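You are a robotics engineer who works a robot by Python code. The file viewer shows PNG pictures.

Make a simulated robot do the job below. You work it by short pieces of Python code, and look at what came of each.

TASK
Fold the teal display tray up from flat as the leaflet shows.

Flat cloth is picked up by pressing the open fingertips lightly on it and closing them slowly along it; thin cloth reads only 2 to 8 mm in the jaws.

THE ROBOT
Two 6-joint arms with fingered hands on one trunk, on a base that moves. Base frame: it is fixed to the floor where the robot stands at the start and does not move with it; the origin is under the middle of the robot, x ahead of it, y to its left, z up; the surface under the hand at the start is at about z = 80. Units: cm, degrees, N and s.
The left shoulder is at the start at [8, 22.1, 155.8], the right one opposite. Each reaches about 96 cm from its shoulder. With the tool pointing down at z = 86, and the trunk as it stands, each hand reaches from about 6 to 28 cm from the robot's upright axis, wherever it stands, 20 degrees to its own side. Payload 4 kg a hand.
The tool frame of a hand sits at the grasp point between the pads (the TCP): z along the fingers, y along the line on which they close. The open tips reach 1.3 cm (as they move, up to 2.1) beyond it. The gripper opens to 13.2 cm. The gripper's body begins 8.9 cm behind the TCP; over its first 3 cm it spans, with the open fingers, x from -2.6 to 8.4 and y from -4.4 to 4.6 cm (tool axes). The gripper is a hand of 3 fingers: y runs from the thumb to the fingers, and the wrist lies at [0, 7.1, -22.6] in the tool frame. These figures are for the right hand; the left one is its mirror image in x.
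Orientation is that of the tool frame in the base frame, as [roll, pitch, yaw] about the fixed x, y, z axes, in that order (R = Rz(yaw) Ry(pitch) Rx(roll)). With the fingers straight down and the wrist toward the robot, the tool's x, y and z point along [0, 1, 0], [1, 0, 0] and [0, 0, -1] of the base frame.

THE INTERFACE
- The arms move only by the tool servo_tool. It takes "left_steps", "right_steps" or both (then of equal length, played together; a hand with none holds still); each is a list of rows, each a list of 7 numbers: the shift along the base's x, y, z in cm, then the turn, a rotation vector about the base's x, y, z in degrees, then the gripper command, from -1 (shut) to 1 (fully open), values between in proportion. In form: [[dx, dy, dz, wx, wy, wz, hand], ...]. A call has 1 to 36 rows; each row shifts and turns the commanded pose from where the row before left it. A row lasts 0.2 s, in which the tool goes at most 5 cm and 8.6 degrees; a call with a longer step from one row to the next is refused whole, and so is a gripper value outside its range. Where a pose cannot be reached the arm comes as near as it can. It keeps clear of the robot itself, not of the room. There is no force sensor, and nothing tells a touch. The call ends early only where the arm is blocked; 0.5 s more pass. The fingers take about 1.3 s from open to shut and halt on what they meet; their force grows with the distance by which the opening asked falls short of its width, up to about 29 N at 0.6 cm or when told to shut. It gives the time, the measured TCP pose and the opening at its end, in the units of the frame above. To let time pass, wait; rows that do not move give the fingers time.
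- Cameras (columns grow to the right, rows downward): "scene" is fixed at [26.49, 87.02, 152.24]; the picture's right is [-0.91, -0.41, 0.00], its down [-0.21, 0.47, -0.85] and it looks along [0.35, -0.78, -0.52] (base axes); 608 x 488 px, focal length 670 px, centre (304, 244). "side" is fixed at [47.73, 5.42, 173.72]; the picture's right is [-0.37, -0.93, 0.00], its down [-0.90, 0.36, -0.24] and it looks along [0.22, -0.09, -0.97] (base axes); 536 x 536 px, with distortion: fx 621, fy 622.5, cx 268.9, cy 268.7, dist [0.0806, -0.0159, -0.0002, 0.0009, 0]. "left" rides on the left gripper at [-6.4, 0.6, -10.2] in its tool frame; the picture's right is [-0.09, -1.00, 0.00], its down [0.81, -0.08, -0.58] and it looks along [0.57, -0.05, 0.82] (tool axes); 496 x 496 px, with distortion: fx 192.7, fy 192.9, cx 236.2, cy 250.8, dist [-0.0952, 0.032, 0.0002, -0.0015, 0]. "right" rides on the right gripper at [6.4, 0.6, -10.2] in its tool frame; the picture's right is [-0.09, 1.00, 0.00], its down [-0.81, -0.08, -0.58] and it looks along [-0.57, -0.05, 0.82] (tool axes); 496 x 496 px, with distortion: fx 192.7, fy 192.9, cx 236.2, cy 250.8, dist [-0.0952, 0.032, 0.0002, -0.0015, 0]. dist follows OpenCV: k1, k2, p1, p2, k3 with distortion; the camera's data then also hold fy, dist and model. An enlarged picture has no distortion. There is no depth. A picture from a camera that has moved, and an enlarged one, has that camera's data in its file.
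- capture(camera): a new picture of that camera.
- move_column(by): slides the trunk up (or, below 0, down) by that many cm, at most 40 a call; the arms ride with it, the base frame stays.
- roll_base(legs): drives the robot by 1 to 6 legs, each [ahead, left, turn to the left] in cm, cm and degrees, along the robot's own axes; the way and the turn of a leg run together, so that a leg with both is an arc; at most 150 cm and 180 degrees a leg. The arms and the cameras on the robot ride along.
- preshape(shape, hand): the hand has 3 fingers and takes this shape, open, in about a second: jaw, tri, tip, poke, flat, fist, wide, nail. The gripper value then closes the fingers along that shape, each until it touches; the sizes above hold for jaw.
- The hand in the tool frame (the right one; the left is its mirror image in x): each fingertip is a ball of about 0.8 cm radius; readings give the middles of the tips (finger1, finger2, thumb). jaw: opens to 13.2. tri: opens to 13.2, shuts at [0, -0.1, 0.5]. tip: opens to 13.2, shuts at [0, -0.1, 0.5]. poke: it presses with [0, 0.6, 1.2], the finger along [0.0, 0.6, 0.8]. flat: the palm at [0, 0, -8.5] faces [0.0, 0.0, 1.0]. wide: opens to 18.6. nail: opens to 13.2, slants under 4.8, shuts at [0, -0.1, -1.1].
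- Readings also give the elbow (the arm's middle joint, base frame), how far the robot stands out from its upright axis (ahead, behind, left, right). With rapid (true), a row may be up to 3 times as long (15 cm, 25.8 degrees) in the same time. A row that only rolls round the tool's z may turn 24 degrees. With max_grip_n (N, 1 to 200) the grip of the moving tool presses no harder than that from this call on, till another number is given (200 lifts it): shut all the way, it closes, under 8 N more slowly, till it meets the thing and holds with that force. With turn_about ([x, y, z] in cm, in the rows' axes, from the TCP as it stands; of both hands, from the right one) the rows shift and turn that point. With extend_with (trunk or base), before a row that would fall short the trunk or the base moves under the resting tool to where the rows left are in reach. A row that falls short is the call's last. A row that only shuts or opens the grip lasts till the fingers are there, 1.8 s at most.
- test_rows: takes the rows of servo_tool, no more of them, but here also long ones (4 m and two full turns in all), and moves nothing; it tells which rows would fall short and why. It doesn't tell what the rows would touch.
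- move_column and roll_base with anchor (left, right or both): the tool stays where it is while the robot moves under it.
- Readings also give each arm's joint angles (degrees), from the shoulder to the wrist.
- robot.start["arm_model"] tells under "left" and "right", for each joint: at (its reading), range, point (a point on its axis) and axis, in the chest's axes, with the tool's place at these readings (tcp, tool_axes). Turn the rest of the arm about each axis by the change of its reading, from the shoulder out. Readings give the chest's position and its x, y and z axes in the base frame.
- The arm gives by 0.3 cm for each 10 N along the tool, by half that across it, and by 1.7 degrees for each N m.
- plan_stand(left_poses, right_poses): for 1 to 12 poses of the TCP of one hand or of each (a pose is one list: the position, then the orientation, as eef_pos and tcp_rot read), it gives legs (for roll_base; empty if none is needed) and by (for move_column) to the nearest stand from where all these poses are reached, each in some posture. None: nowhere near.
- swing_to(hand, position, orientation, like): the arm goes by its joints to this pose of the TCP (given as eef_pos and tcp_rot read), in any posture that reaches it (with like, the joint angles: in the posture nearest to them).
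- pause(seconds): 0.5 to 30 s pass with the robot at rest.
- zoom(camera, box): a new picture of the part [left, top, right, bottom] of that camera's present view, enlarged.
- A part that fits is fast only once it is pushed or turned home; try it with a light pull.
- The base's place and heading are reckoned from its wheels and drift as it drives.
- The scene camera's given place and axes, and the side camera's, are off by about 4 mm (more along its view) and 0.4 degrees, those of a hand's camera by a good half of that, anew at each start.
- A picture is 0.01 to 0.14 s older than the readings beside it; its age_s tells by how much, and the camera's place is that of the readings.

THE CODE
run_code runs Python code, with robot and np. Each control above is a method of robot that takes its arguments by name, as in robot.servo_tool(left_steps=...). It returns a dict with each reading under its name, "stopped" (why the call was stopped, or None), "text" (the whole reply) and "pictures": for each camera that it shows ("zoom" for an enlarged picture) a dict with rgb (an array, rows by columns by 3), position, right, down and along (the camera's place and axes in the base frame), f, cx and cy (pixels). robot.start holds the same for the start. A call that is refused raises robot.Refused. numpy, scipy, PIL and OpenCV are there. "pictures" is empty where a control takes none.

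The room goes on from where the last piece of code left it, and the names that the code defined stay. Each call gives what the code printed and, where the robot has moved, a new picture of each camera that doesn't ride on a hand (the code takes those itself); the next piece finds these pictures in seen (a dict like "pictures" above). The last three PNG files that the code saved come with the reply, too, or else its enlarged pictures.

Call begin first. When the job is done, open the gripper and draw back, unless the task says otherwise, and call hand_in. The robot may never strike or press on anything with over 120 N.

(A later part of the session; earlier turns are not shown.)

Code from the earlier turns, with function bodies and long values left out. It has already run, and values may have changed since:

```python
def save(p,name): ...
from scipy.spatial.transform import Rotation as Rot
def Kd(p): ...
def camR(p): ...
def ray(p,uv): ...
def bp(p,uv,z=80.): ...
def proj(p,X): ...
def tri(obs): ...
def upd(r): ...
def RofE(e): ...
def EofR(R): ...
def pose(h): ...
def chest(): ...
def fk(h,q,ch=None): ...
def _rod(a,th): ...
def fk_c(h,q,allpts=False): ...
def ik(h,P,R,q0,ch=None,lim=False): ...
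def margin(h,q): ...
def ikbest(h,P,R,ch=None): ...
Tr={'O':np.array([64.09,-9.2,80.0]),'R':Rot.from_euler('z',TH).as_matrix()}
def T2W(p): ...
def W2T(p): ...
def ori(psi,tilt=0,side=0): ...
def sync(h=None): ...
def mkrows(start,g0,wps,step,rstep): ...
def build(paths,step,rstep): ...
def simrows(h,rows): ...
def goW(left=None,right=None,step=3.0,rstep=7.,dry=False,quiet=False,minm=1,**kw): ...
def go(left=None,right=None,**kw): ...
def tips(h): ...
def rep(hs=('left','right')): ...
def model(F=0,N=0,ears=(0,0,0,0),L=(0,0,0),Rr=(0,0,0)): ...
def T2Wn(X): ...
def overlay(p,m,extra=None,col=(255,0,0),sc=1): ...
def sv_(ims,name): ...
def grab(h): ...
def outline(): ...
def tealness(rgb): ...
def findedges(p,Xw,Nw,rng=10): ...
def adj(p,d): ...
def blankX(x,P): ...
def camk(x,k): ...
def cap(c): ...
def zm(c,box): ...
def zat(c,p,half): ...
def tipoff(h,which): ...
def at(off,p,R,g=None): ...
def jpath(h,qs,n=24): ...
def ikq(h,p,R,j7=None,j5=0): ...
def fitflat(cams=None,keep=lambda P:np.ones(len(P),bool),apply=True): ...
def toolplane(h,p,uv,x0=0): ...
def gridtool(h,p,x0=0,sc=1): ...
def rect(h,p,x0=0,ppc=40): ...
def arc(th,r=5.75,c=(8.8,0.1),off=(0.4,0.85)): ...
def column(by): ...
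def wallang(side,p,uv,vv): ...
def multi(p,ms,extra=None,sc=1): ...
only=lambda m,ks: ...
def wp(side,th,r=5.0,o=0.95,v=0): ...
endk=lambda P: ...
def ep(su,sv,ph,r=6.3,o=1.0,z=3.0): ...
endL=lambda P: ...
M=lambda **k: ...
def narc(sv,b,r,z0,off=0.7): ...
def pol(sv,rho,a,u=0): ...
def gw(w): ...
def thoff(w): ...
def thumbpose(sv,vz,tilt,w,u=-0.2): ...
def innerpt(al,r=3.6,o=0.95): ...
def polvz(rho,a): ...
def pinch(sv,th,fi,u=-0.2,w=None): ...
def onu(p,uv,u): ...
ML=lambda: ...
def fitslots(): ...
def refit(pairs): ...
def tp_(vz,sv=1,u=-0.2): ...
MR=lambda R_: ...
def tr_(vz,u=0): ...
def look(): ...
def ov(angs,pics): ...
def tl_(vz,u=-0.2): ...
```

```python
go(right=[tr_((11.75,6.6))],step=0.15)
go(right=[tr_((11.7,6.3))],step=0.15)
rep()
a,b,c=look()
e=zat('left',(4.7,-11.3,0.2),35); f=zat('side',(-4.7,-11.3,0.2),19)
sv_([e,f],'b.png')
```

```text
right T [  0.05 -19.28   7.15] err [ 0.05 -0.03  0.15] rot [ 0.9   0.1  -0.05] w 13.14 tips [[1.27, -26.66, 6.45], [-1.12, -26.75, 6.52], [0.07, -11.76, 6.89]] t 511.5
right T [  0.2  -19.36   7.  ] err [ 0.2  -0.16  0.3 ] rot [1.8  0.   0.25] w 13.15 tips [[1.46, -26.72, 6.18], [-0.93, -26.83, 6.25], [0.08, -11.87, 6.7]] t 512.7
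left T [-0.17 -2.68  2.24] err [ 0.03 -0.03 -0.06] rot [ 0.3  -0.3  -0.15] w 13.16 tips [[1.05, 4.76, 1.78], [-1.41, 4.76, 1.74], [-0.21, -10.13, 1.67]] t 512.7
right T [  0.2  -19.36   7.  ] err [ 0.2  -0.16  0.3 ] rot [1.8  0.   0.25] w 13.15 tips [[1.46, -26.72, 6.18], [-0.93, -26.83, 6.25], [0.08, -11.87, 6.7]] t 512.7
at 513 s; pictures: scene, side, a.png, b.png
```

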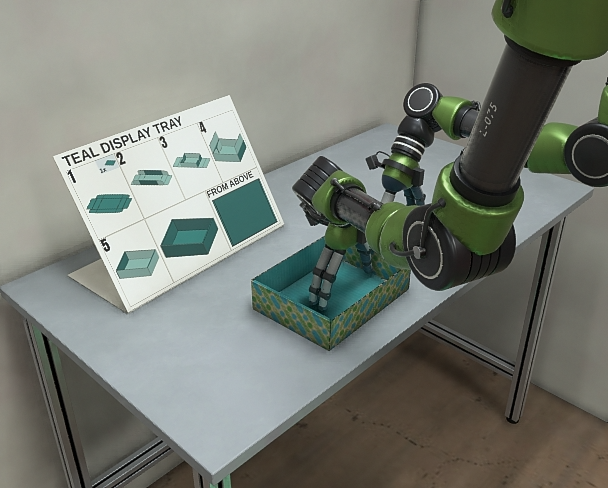

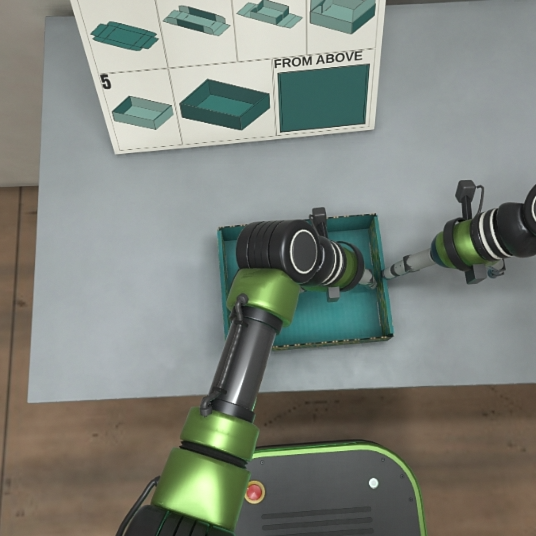

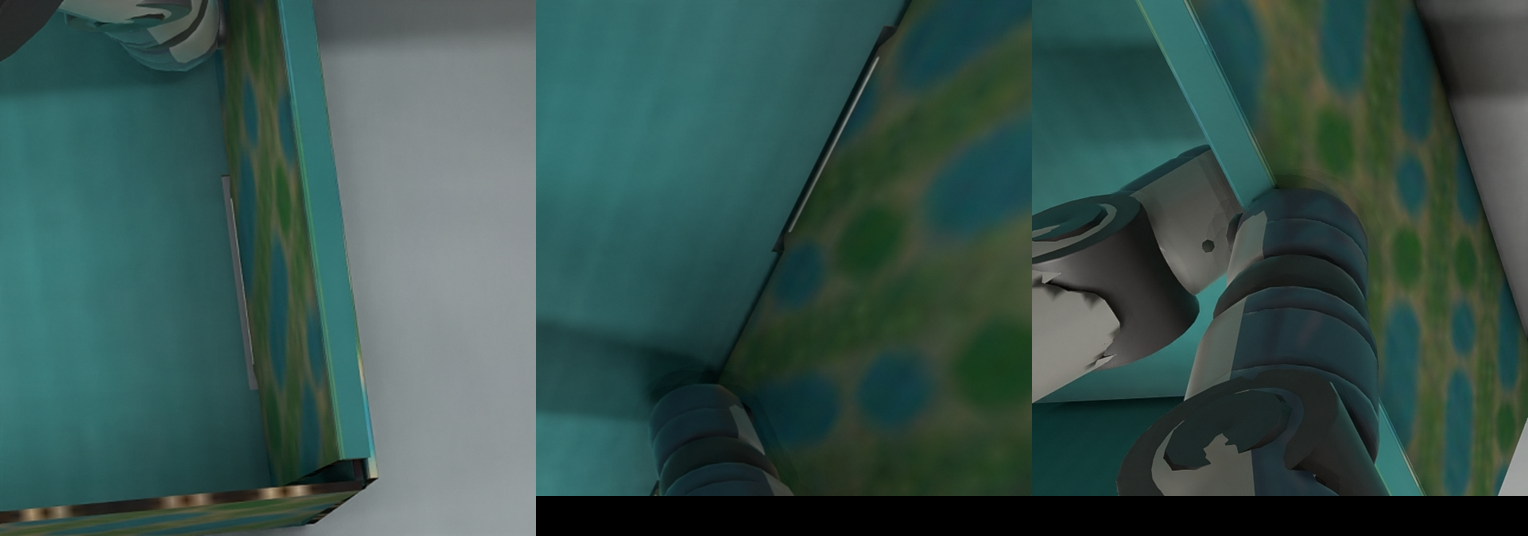

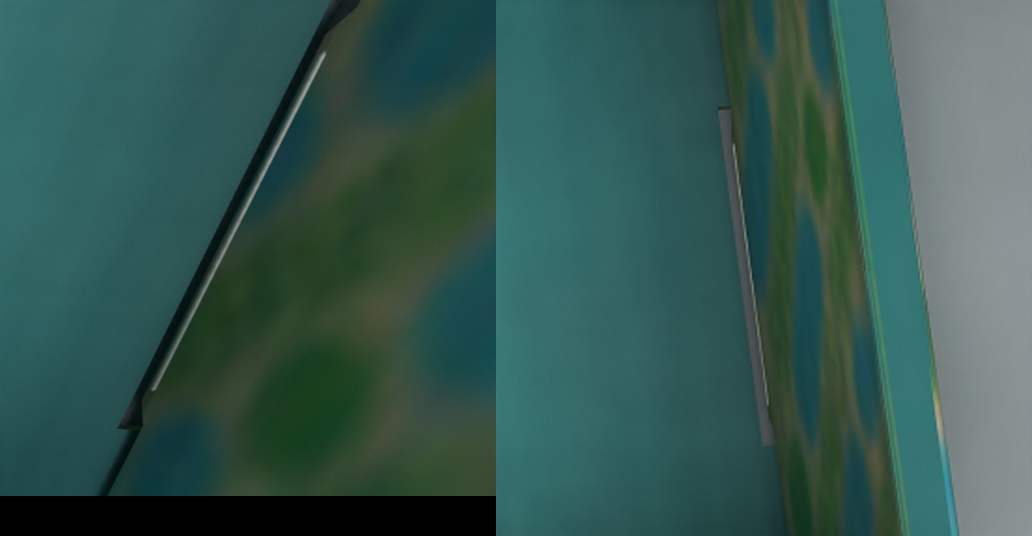

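```python
go(left=[tl_((9.3,1.9))],step=0.15)
e1=zat('left',(4.7,-11.3,0.2),35); f1=zat('side',(-4.7,-11.3,0.2),19)
go(right=[tr_((11.75,6.8)),tr_((11.8,7.6))],step=0.15)
robot.pause(seconds=1.5)
e=zat('left',(4.7,-11.3,0.2),35); f=zat('side',(-4.7,-11.3,0.2),19)
sv_([e1,f1],'b.png'); sv_([e,f],'c.png')
a,b,c=look()
```

```text
left T [-0.16 -1.82  2.27] err [ 0.04 -0.02 -0.03] rot [ 0.2  -0.3  -0.25] w 13.08 tips [[1.07, 5.62, 1.8], [-1.39, 5.62, 1.76], [-0.24, -9.46, 1.89]] t 514.5
right T [  0.04 -19.14   7.87] err [ 0.04  0.16 -0.13] rot [ 0.1   0.2  -0.15] w 13.16 tips [[1.25, -26.53, 7.27], [-1.14, -26.61, 7.35], [0.09, -11.68, 7.44]] t 516.8
at 518 s; pictures: scene, side, b.png, c.png, a.png
```

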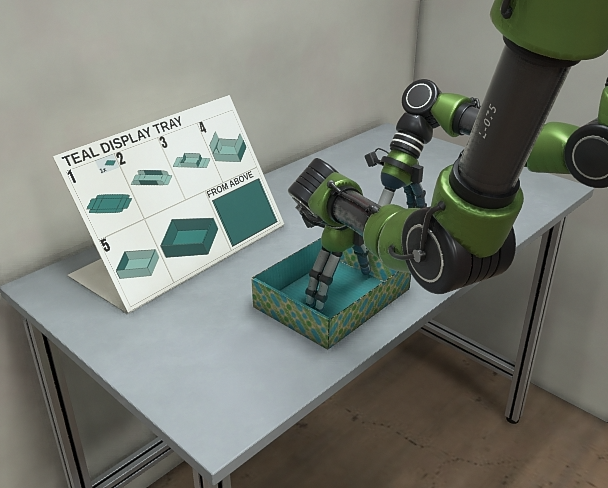

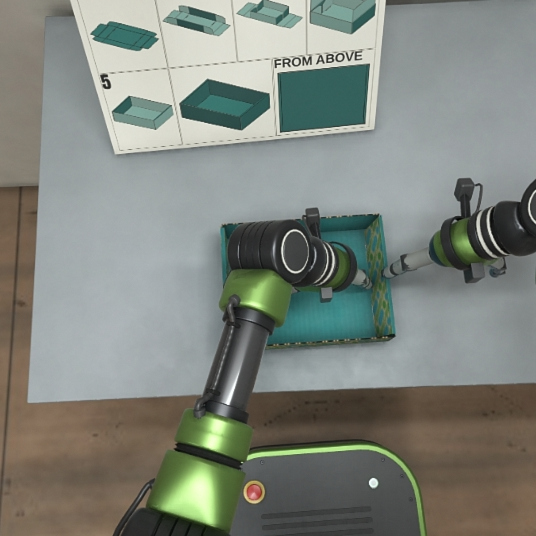

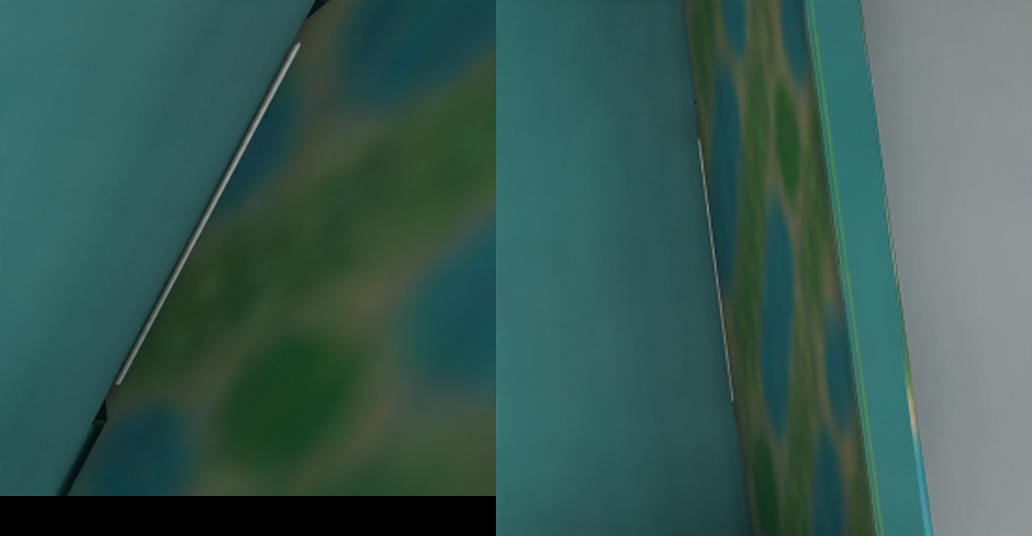

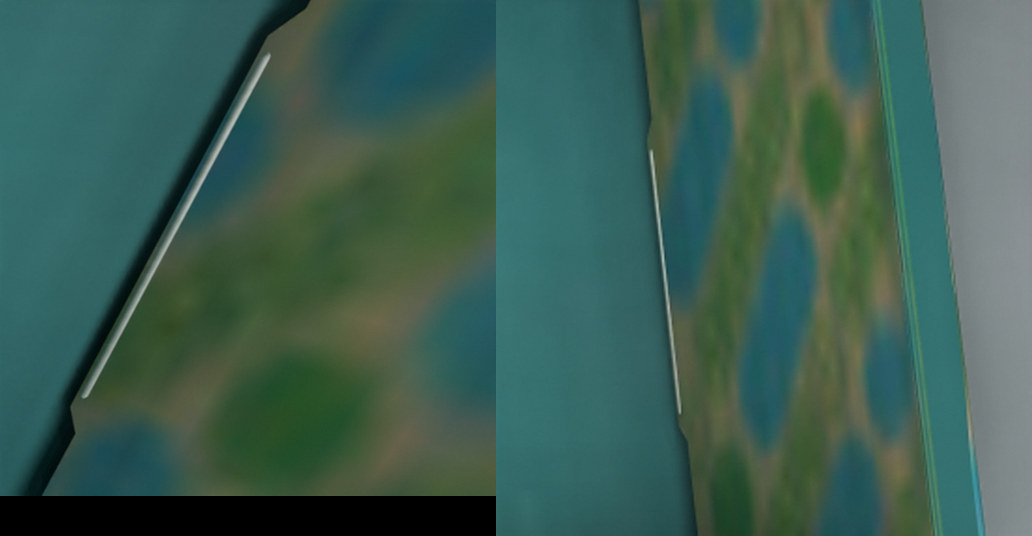

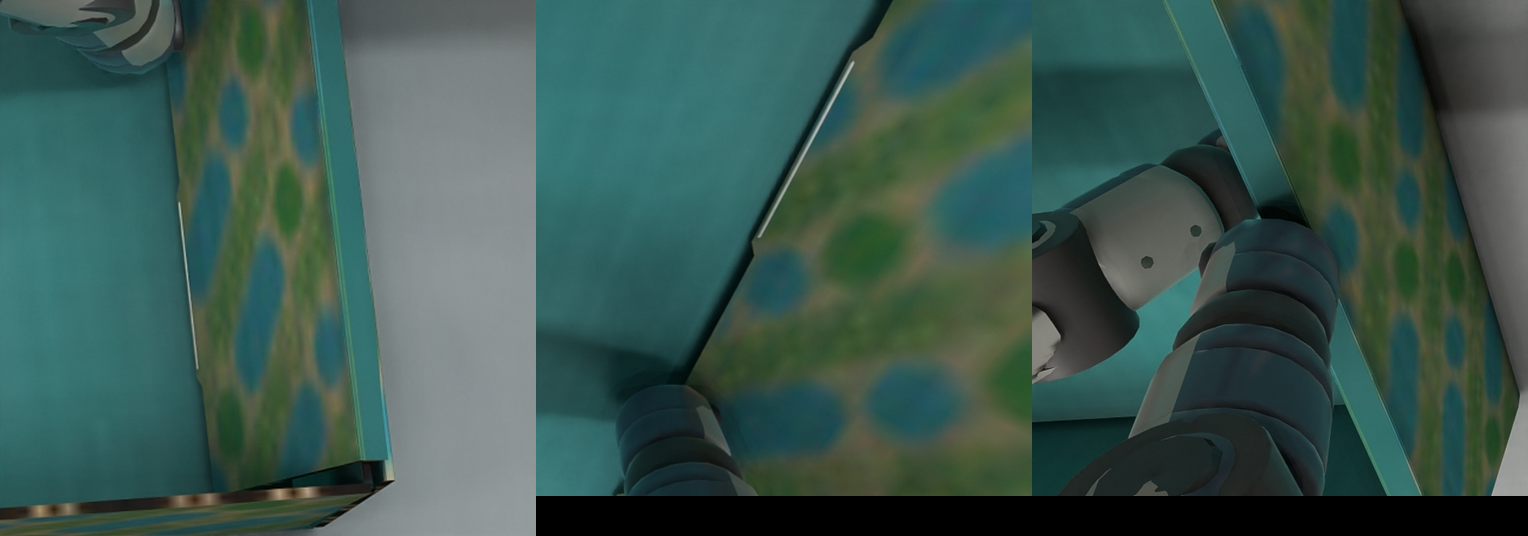

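```python
e=zat('left',(4.7,11.3,0.2),30); f=zat('left',(-4.7,11.3,0.2),25); g=zat('side',(8.6,11.6,6.3),19)
sv_([e,f,g],'b.png')
e2=zat('left',(8.0,11.6,6.3),40); f2=zat('left',(8.0,-11.6,6.3),40); g2=zat('side',(8.6,-11.6,6.3),19)
sv_([e2,f2,g2],'c.png')
sv_([cap('left'),cap('right')],'a.png')
```

```text
at 518 s; pictures: b.png, c.png, a.png
```

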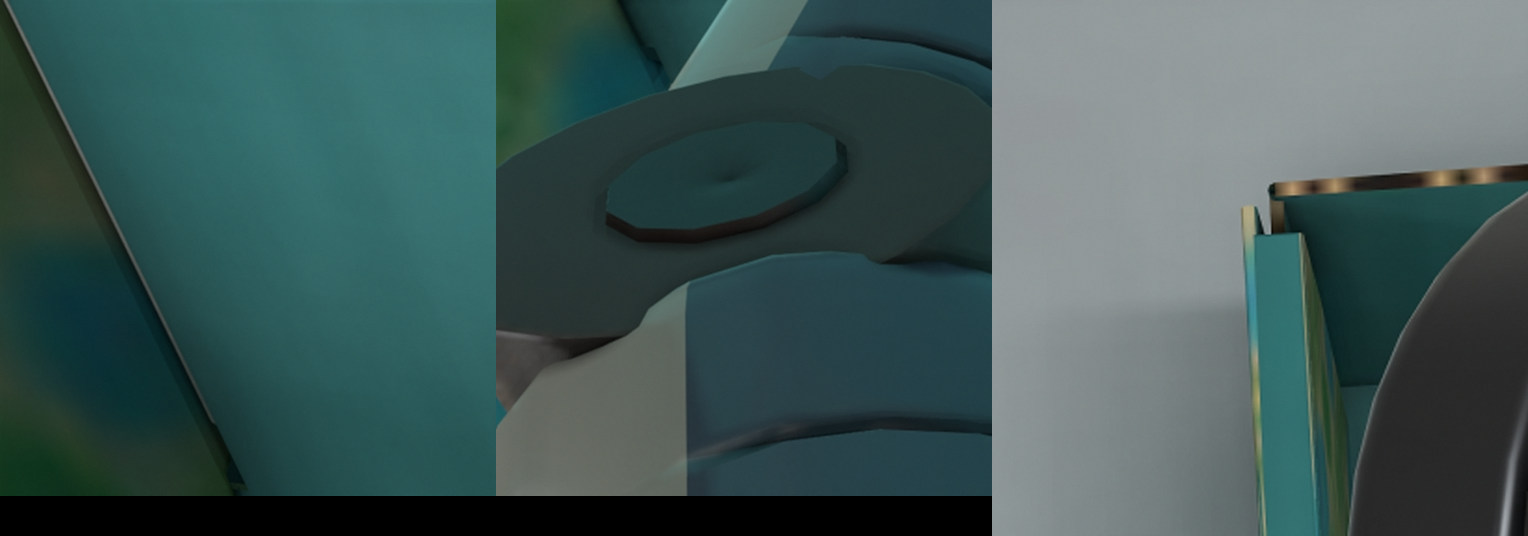

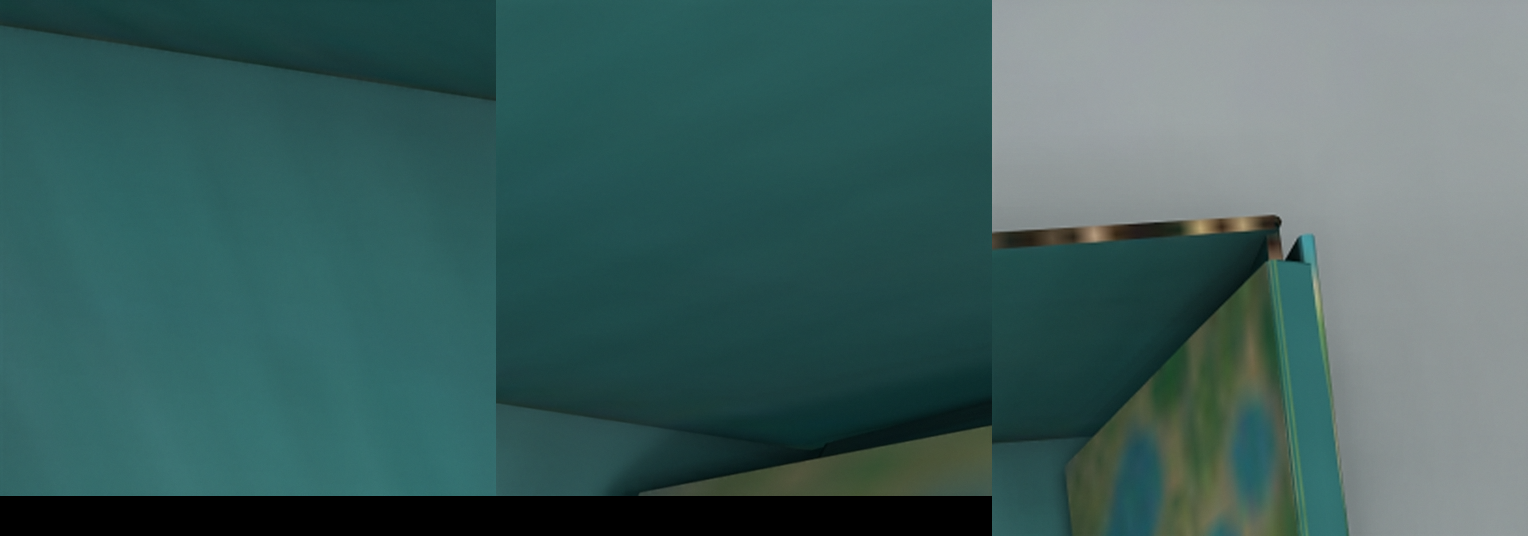

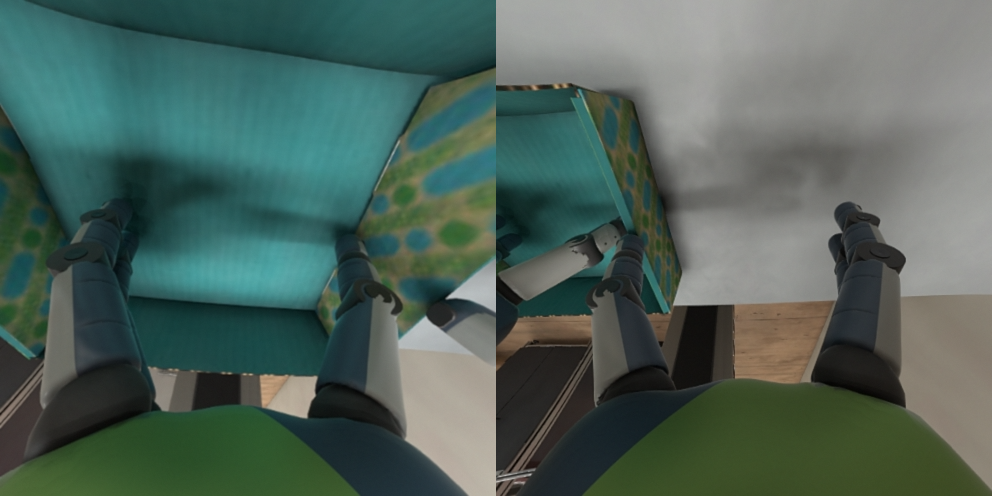

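```python
th=np.array(tips('right')[2]) if not isinstance(tips('right'),dict) else tips('right')
print(tips('right'))
e=zat('side',(0,-11.7,6.8),19); f=zat('right',(0,-11.7,6.8),40); g=zat('left',(0,-11.7,6.8),45)
m=MR((90,85,82)); m={k:v for k,v in m.items() if k in('R1','R0')}
ex=[th, th-np.array([0,0,0.8]), th-np.array([0,0,1.1])]
sv_([overlay(x,m,extra=ex) for x in (e,f,g)],'a.png')
sv_([e,f,g],'b.png')
```

```text
[[  1.25 -26.53   7.27]
 [ -1.14 -26.61   7.35]
 [  0.09 -11.68   7.44]]
at 518 s; pictures: a.png, b.png
```

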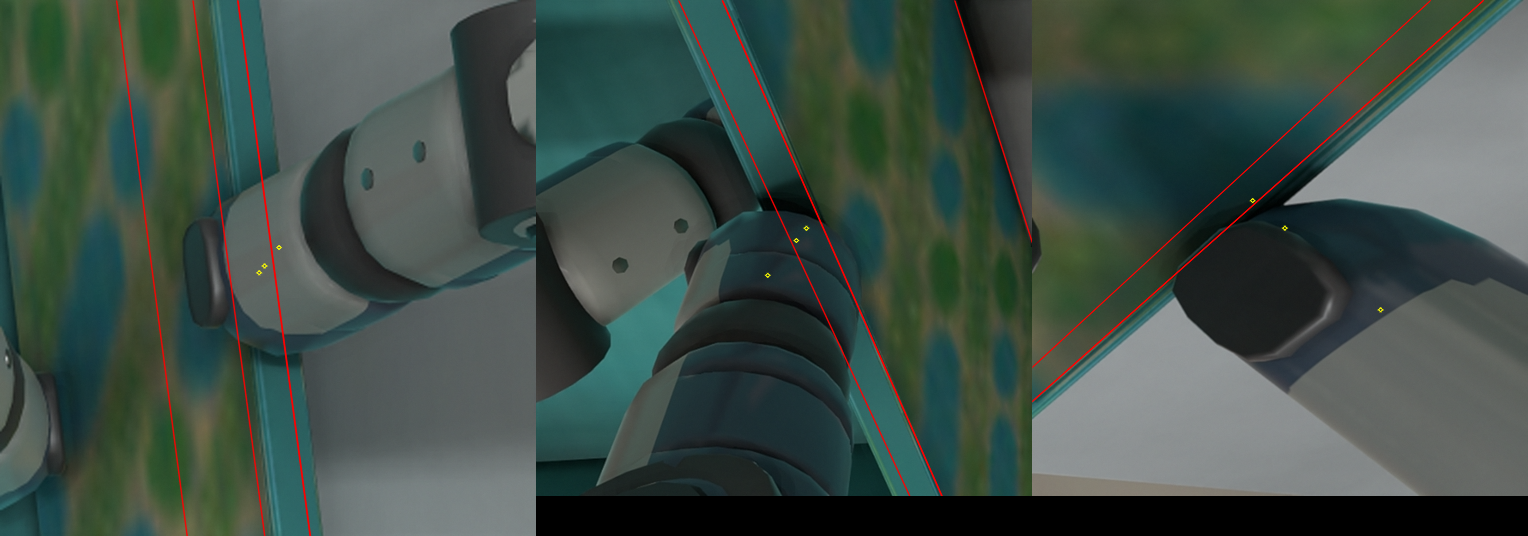

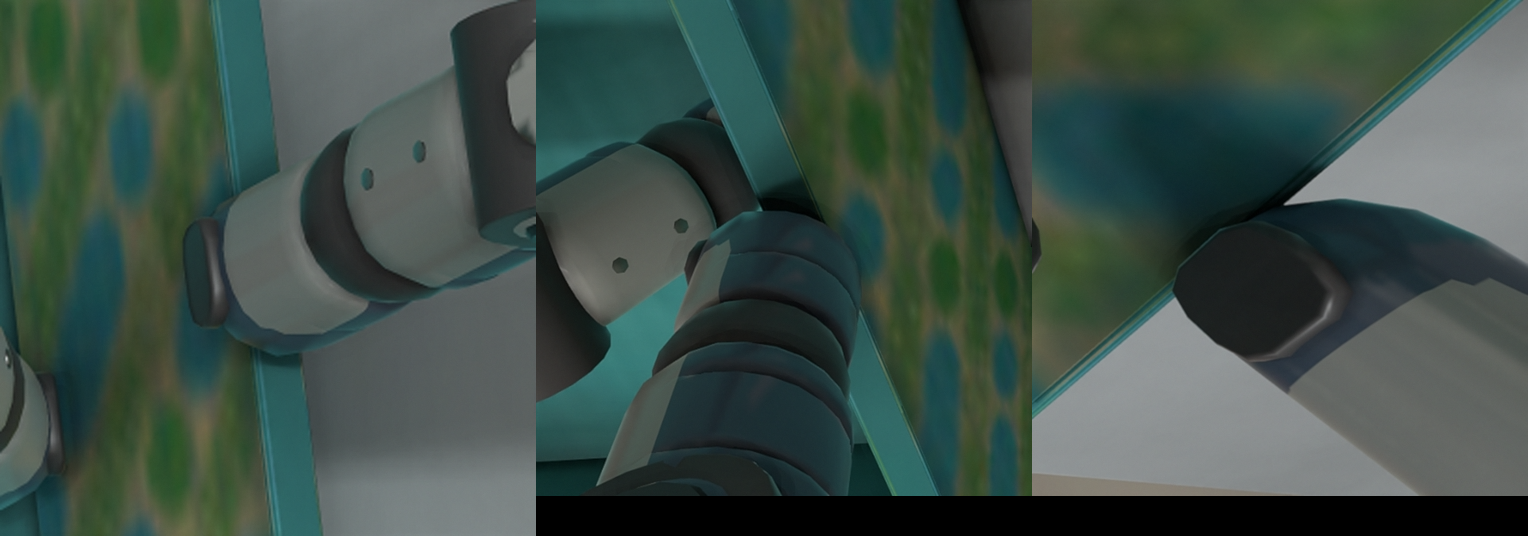

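```python
go(right=[tr_((11.42,7.55))],step=0.15)
go(right=[tr_((11.42,7.05))],step=0.15)
go(left=[tl_((10.2,1.9))],step=0.15)
rep()
def look2():
    a=zat('side',(-3,-11,4),30); b=zat('left',(4.7,-11.3,0.2),35); c=zat('right',(0,-11.7,6.8),40)
    th=tips('right')[2]; ex=[th, th-np.array([0,0,0.8])]
    sv_([a,b,overlay(c,{},extra=ex)],'a.png'); return a,b,c
a,b,c=look2()
```

```text
right T [  0.13 -18.94   7.79] err [ 0.13 -0.02 -0.16] rot [ 0.1   0.2  -0.15] w 13.16 tips [[1.34, -26.34, 7.19], [-1.05, -26.42, 7.27], [0.11, -11.45, 7.44]] t 520.2
right T [ -0.08 -18.89   7.24] err [-0.08  0.03 -0.21] rot [ 0.2   0.1  -0.05] w 13.11 tips [[1.15, -26.28, 6.63], [-1.24, -26.37, 6.7], [-0.1, -11.4, 6.9]] t 521.4
left T [-0.06 -2.74  2.2 ] err [ 0.14 -0.04 -0.1 ] rot [ 0.2  -0.3  -0.15] w 13.15 tips [[1.16, 4.7, 1.73], [-1.3, 4.69, 1.69], [-0.08, -10.21, 1.78]] t 522.9
left T [-0.06 -2.74  2.2 ] err [ 0.14 -0.04 -0.1 ] rot [ 0.2  -0.3  -0.15] w 13.15 tips [[1.16, 4.7, 1.73], [-1.3, 4.69, 1.69], [-0.08, -10.21, 1.78]] t 522.9
right T [ -0.08 -18.9    7.24] err [-0.08  0.02 -0.21] rot [ 0.2   0.2  -0.25] w 13.11 tips [[1.11, -26.3, 6.63], [-1.28, -26.38, 6.7], [-0.08, -11.41, 6.9]] t 522.9
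at 523 s; pictures: scene, side, a.png
```

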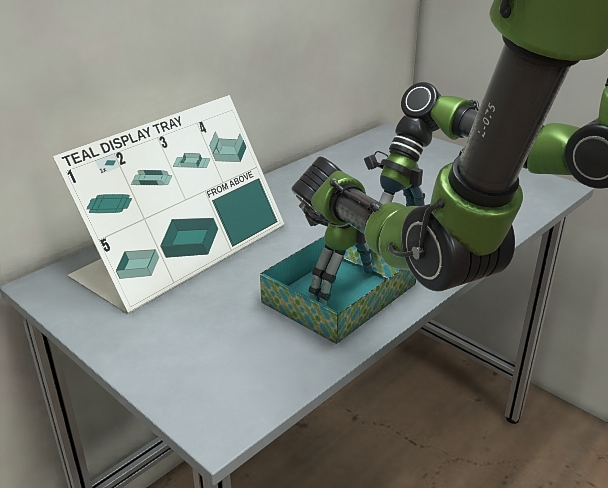

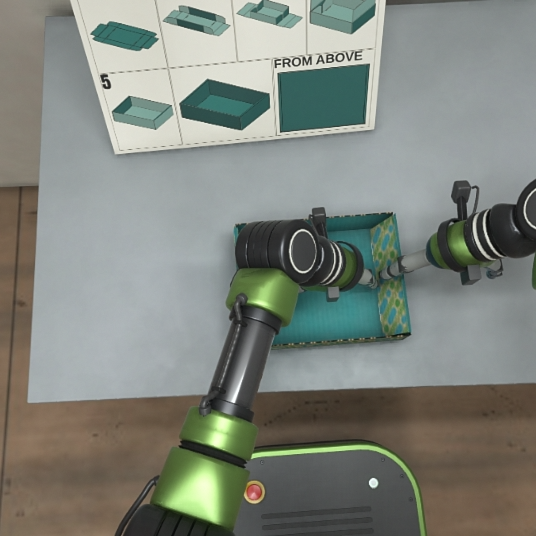

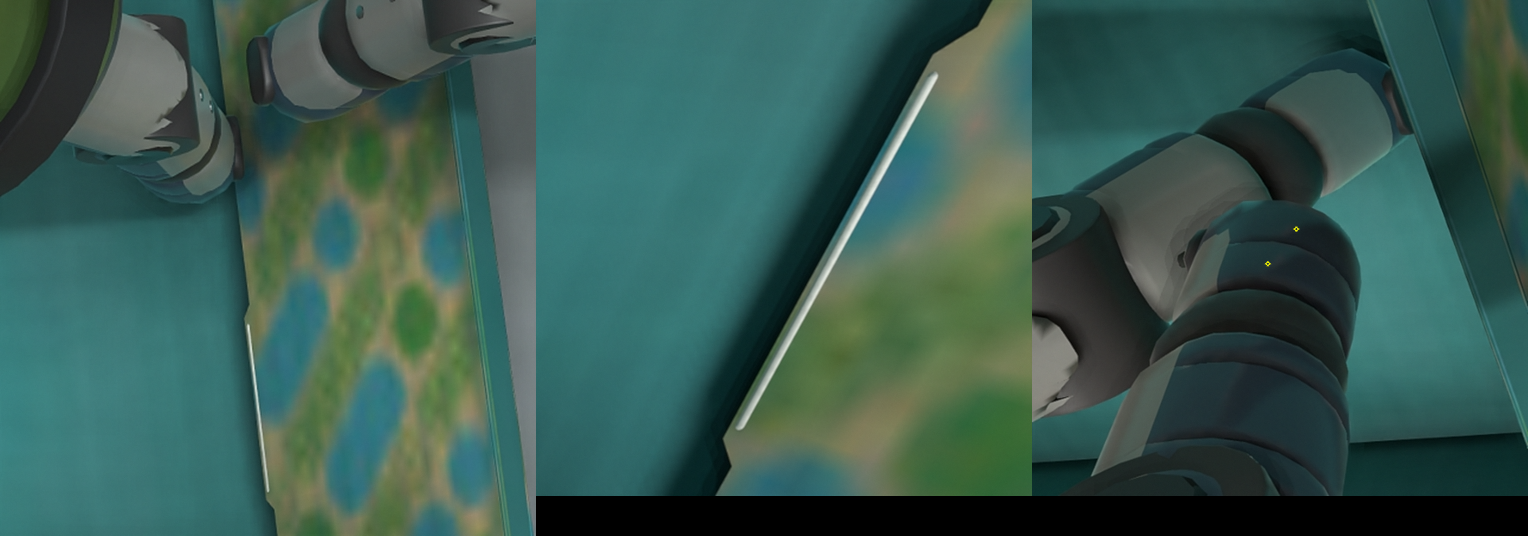

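```python
go(right=[tr_((11.42,8.8))],step=0.4)
go(left=[tl_((9.5,1.9))],step=0.3)
robot.pause(seconds=0.6)
Tr['O']=T2W([0,-2.0,0])
e=zat('side',(8.6,-11.7,6.3),19); f=zat('side',(-8.6,-11.7,6.3),19); g=zat('side',(8.6,11.7,6.3),19); h=zat('scene',(-8.9,11.7,3),40)
m=MR((90,80,62))
sv_([overlay(x,m) for x in (e,f,g)],'b.png'); sv_([overlay(h,m)],'a.png')
rep()
```

```text
right T [  0.   -18.95   9.12] err [ 0.   -0.03 -0.08] rot [ 0.2   0.2  -0.25] w 13.11 tips [[1.2, -26.34, 8.51], [-1.19, -26.42, 8.58], [0.0, -11.46, 8.78]] t 524.4
left T [-0.19 -1.94  2.08] err [ 0.01  0.06 -0.22] rot [ 0.1  -0.3  -0.25] w 13.15 tips [[1.05, 5.49, 1.6], [-1.41, 5.49, 1.55], [-0.22, -9.41, 1.67]] t 525.4
left T [-0.19  0.06  2.08] err [ 0.01  0.06 -0.22] rot [ 0.1  -0.3  -0.25] w 13.15 tips [[1.05, 7.49, 1.6], [-1.41, 7.49, 1.55], [-0.22, -7.41, 1.67]] t 525.4
right T [  0.02 -16.94   9.12] err [ 0.02 -0.02 -0.08] rot [ 0.2   0.2  -0.25] w 13.11 tips [[1.22, -24.34, 8.51], [-1.17, -24.42, 8.58], [0.02, -9.45, 8.78]] t 525.4
at 526 s; pictures: scene, side, b.png, a.png
```

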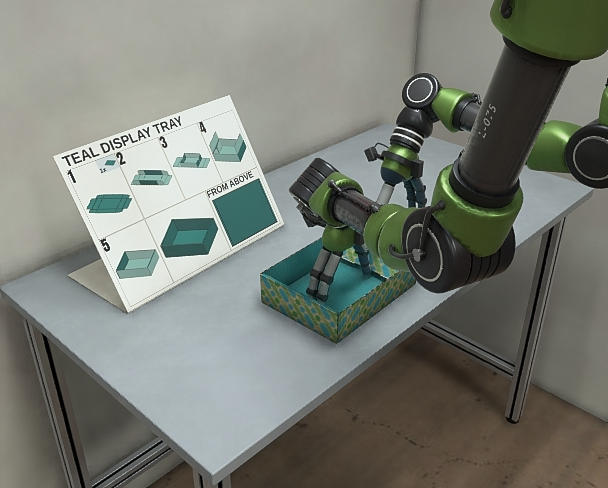

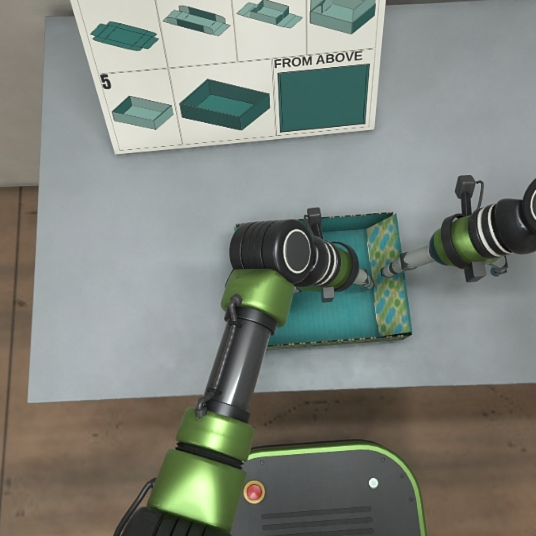

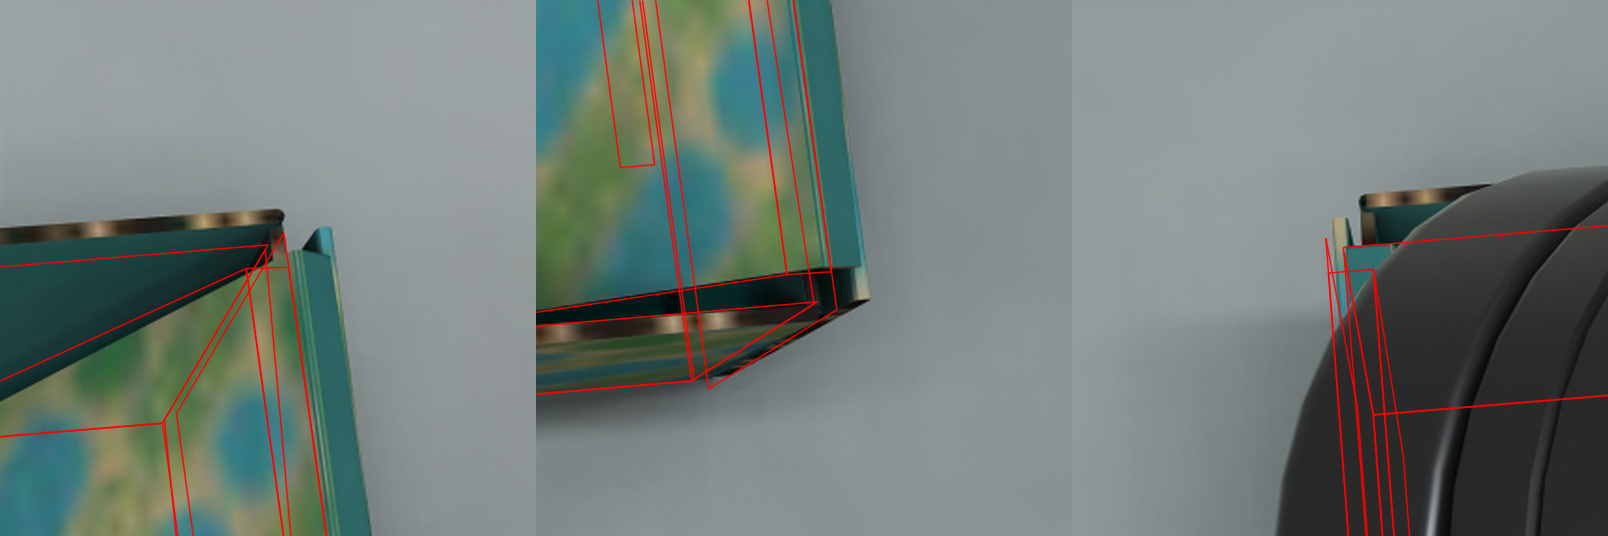

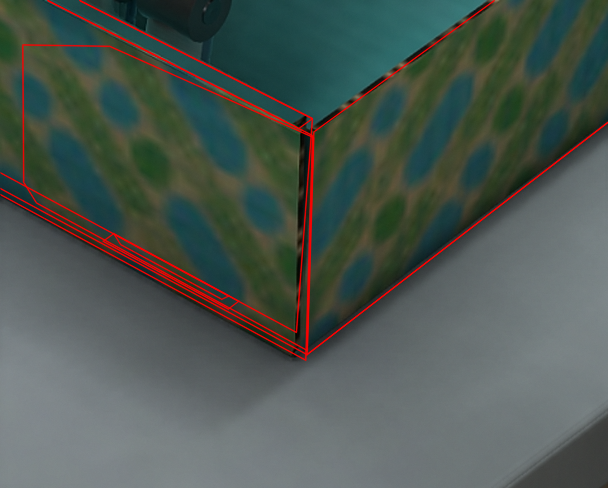

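```python
Tr['O']=T2W([0.1,-0.1,0])
go(right=[tr_((12.35,8.8)),tr_((12.35,7.6))],step=0.6)
go(right=[tr_((12.3,7.05))],left=[tl_((7.7,2.1))],step=0.2)
go(right=[tr_((11.95,6.9))],left=[tl_((8.8,1.9))],step=0.2)
rep()
a,b,c=look2()
```

```text
right T [ -0.02 -19.89   7.8 ] err [-0.02 -0.04 -0.2 ] rot [ 0.2   0.2  -0.25] w 13.11 tips [[1.18, -27.28, 7.19], [-1.21, -27.36, 7.26], [-0.02, -12.4, 7.46]] t 528.1
left T [-0.03 -0.16  2.32] err [ 0.17  0.04 -0.18] rot [ 0.2  -0.3  -0.25] w 13.15 tips [[1.2, 7.27, 1.85], [-1.26, 7.27, 1.81], [-0.06, -7.63, 1.9]] t 529.0
right T [  0.07 -19.72   7.45] err [ 0.07  0.08 -0.  ] rot [ 0.4   0.2  -0.15] w 13.11 tips [[1.28, -27.11, 6.81], [-1.11, -27.2, 6.89], [0.06, -12.09, 7.09]] t 529.0
left T [-0.15 -1.36  2.19] err [ 0.05 -0.06 -0.11] rot [ 0.2  -0.3  -0.25] w 13.15 tips [[1.08, 6.08, 1.72], [-1.38, 6.08, 1.68], [-0.18, -8.83, 1.77]] t 530.6
right T [  0.06 -19.52   7.42] err [ 0.06 -0.07  0.12] rot [0.8  0.2  0.05] w 13.12 tips [[1.29, -26.9, 6.73], [-1.1, -26.99, 6.81], [0.03, -12.17, 6.95]] t 530.6
left T [-0.15 -1.36  2.19] err [ 0.05 -0.06 -0.11] rot [ 0.2  -0.3  -0.25] w 13.15 tips [[1.08, 6.08, 1.72], [-1.38, 6.08, 1.68], [-0.18, -8.83, 1.77]] t 530.6
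right T [  0.06 -19.52   7.42] err [ 0.06 -0.07  0.12] rot [0.8  0.2  0.05] w 13.12 tips [[1.29, -26.9, 6.73], [-1.1, -26.99, 6.81], [0.03, -12.17, 6.95]] t 530.6
at 531 s; pictures: scene, side, a.png
```

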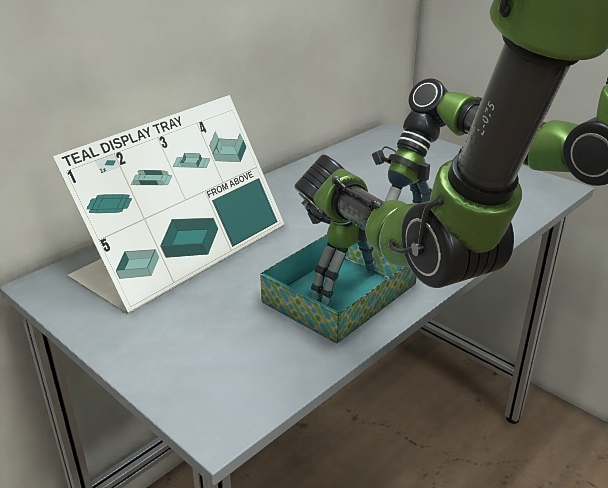

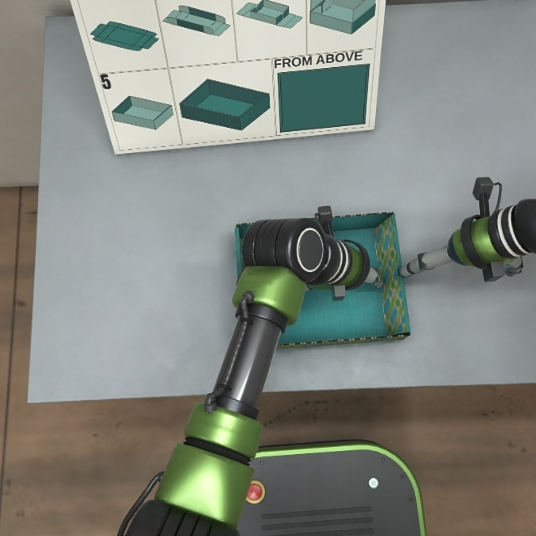

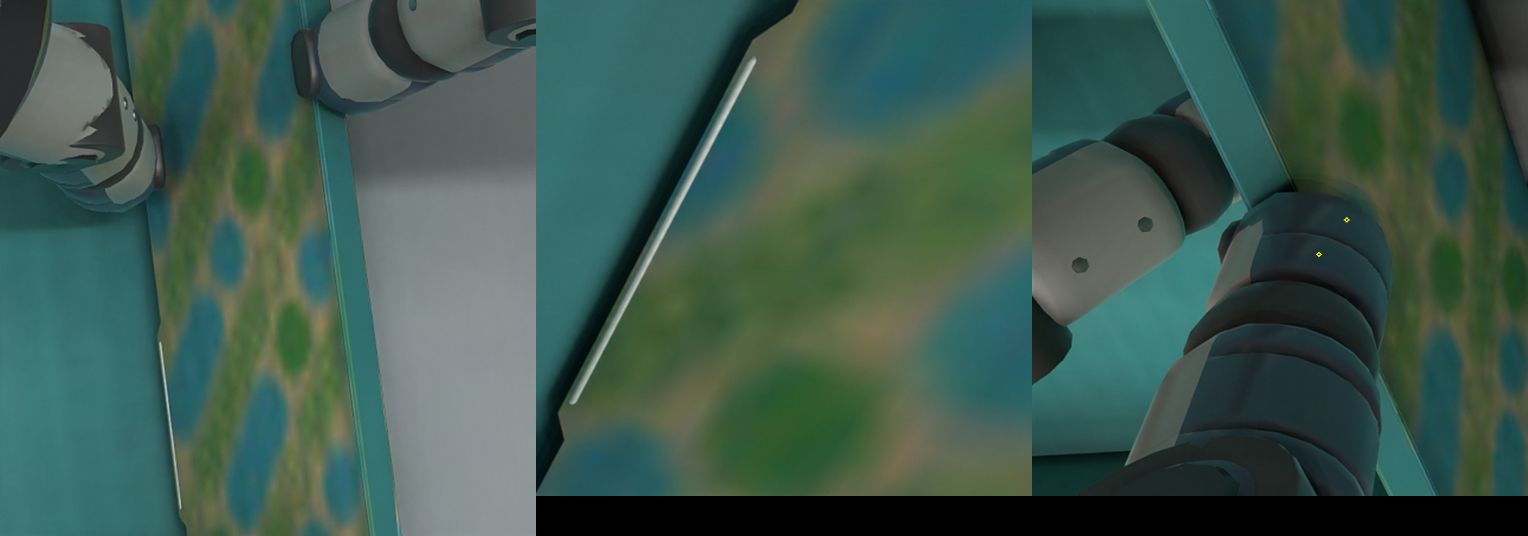

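```python
go(right=[tr_((11.85,6.95))],left=[tl_((9.6,1.9))],step=0.15)
go(left=[tl_((10.15,1.9))],step=0.15)
rep()
a,b,c=look2()
```

```text
left T [-0.02 -2.12  2.29] err [ 0.18 -0.02 -0.01] rot [ 0.2  -0.3  -0.25] w 13.15 tips [[1.22, 5.31, 1.82], [-1.24, 5.31, 1.78], [-0.05, -9.59, 1.87]] t 532.3
right T [  0.02 -19.38   7.4 ] err [ 0.02 -0.03  0.05] rot [ 0.5   0.1  -0.05] w 13.15 tips [[1.24, -26.77, 6.75], [-1.15, -26.86, 6.82], [-0.02, -11.8, 7.1]] t 532.3
left T [-0.09 -2.67  2.14] err [ 0.11 -0.02 -0.16] rot [ 0.2  -0.3  -0.25] w 13.12 tips [[1.14, 4.77, 1.67], [-1.32, 4.77, 1.63], [-0.16, -10.14, 1.68]] t 533.4
left T [-0.09 -2.67  2.14] err [ 0.11 -0.02 -0.16] rot [ 0.2  -0.3  -0.25] w 13.12 tips [[1.14, 4.77, 1.67], [-1.32, 4.77, 1.63], [-0.16, -10.14, 1.68]] t 533.4
right T [  0.01 -19.35   7.4 ] err [0.01 0.   0.05] rot [ 0.5   0.1  -0.05] w 13.07 tips [[1.23, -26.73, 6.75], [-1.16, -26.82, 6.82], [0.04, -11.8, 7.03]] t 533.4
at 533 s; pictures: scene, side, a.png
```

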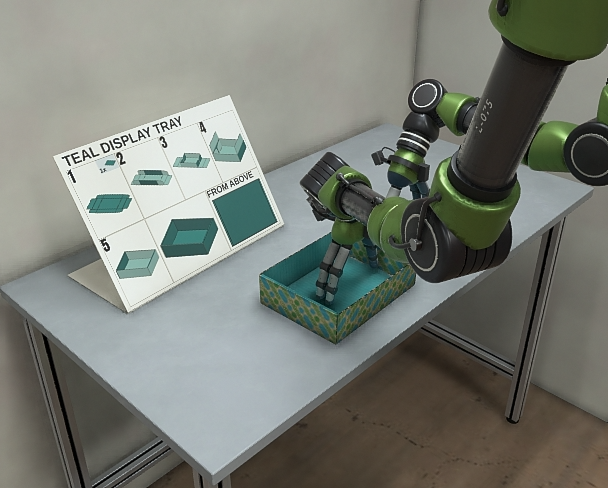

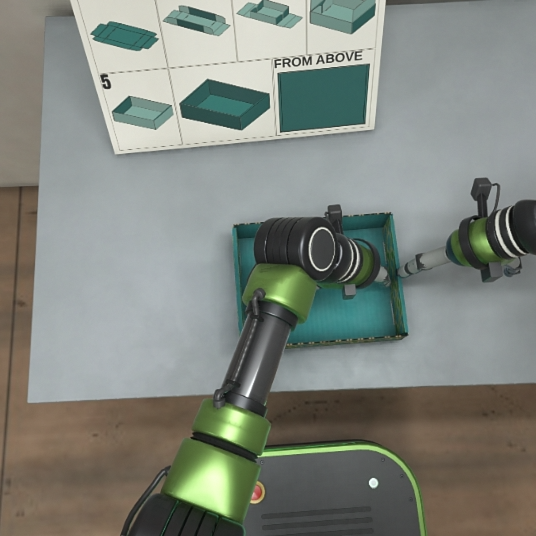

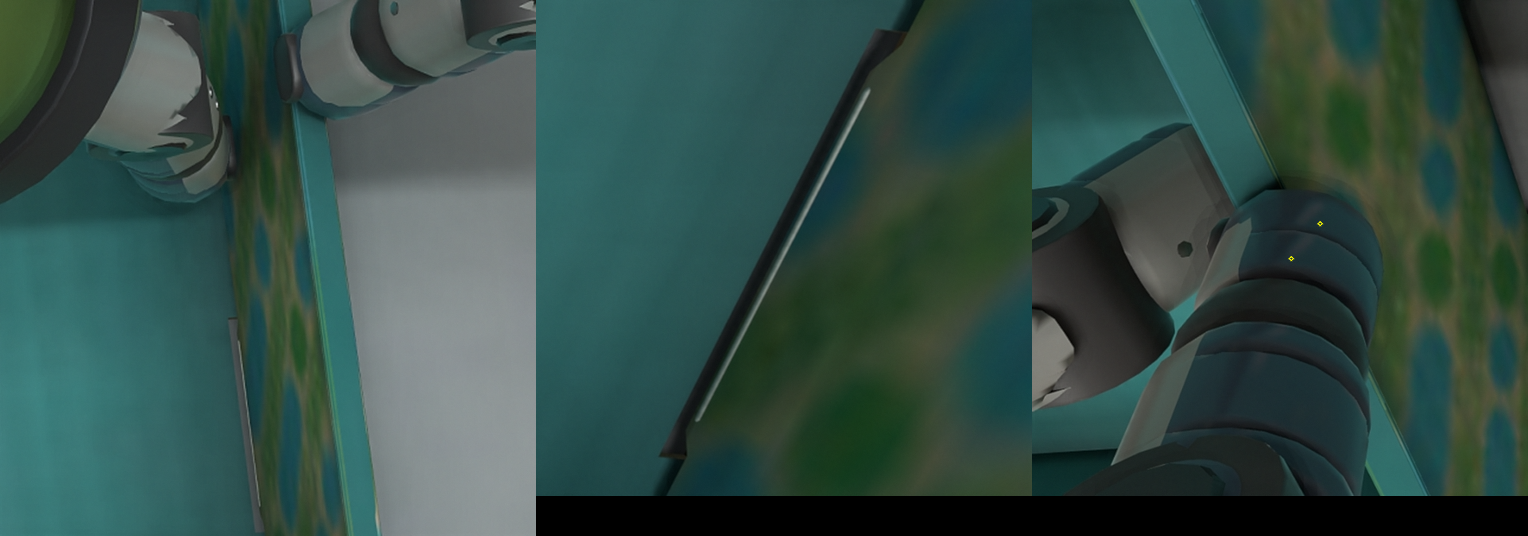

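```python
go(right=[tr_((11.5,6.85))],step=0.08)
rep()
a,b,c=look2()
```

```text
right T [ -0.04 -19.1    7.35] err [-0.04 -0.1   0.1 ] rot [ 0.6   0.1  -0.05] w 12.91 tips [[1.19, -26.48, 6.69], [-1.2, -26.57, 6.76], [-0.1, -11.77, 7.14]] t 534.9
left T [-0.1  -2.62  2.11] err [ 0.1   0.03 -0.19] rot [ 0.2  -0.3  -0.15] w 13.17 tips [[1.12, 4.82, 1.64], [-1.34, 4.82, 1.6], [-0.05, -10.14, 1.66]] t 534.9
right T [ -0.04 -19.1    7.35] err [-0.04 -0.1   0.1 ] rot [ 0.6   0.1  -0.05] w 12.91 tips [[1.19, -26.48, 6.69], [-1.2, -26.57, 6.76], [-0.1, -11.77, 7.14]] t 534.9
at 535 s; pictures: scene, side, a.png
```

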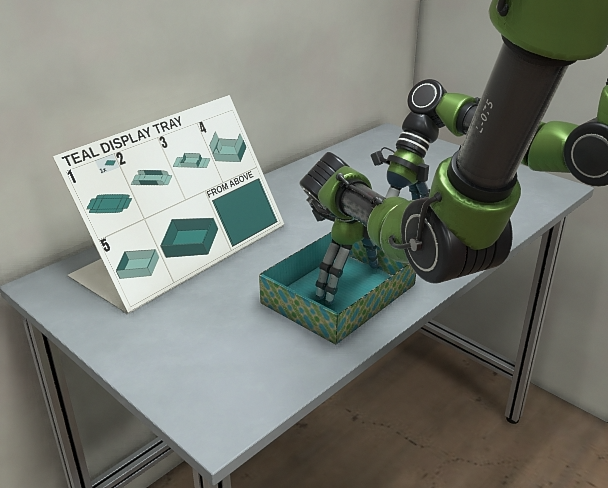

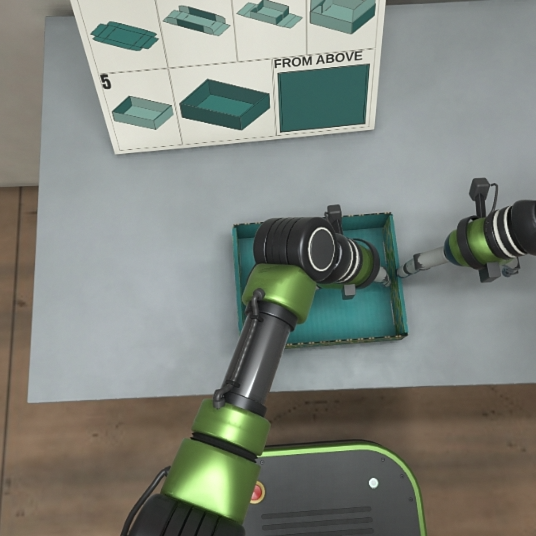

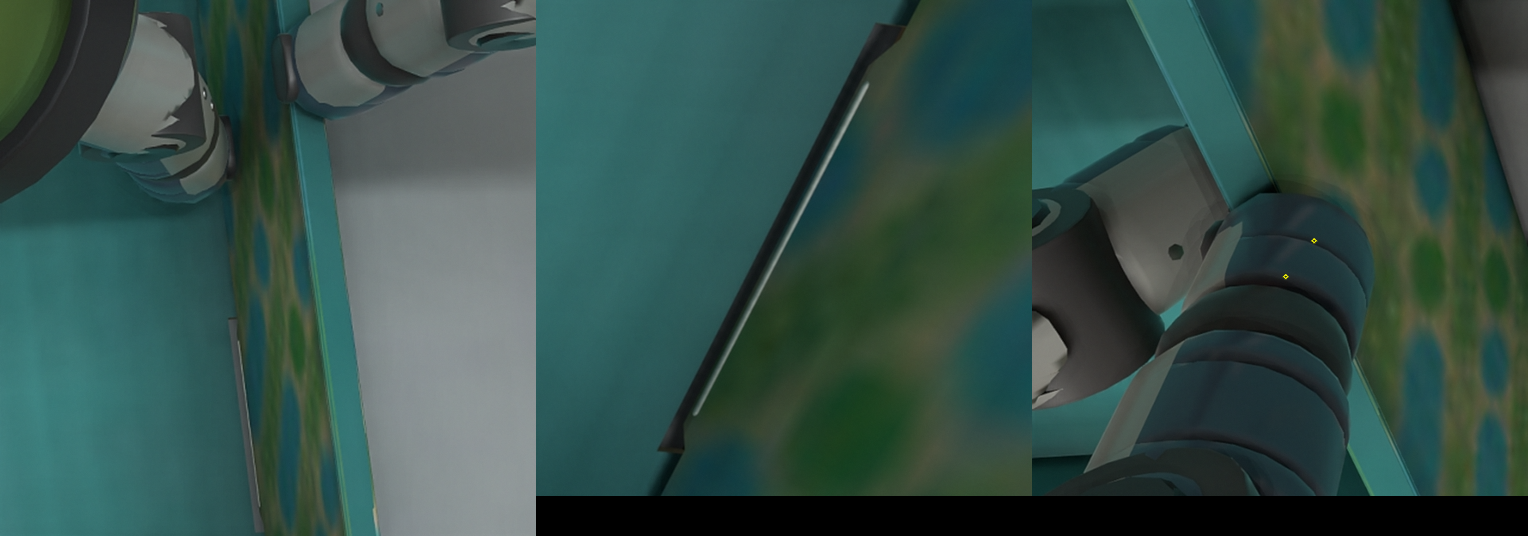

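```python
go(right=[tr_((11.3,6.95))],step=0.06)
rep()
a,b,c=look2()
```

```text
right T [ -0.04 -19.07   7.4 ] err [-0.04 -0.27  0.05] rot [ 0.5   0.1  -0.05] w 13.13 tips [[1.19, -26.45, 6.75], [-1.2, -26.54, 6.82], [-0.04, -11.69, 6.92]] t 536.3
left T [ 0.02 -2.49  2.27] err [ 0.22  0.16 -0.03] rot [ 0.2  -0.3  -0.15] w 13.11 tips [[1.24, 4.95, 1.8], [-1.22, 4.95, 1.76], [-0.02, -9.87, 2.0]] t 536.3
right T [ -0.04 -19.07   7.4 ] err [-0.04 -0.27  0.05] rot [ 0.5   0.1  -0.05] w 13.13 tips [[1.19, -26.45, 6.75], [-1.2, -26.54, 6.82], [-0.04, -11.69, 6.92]] t 536.3
at 536 s; pictures: scene, side, a.png
```

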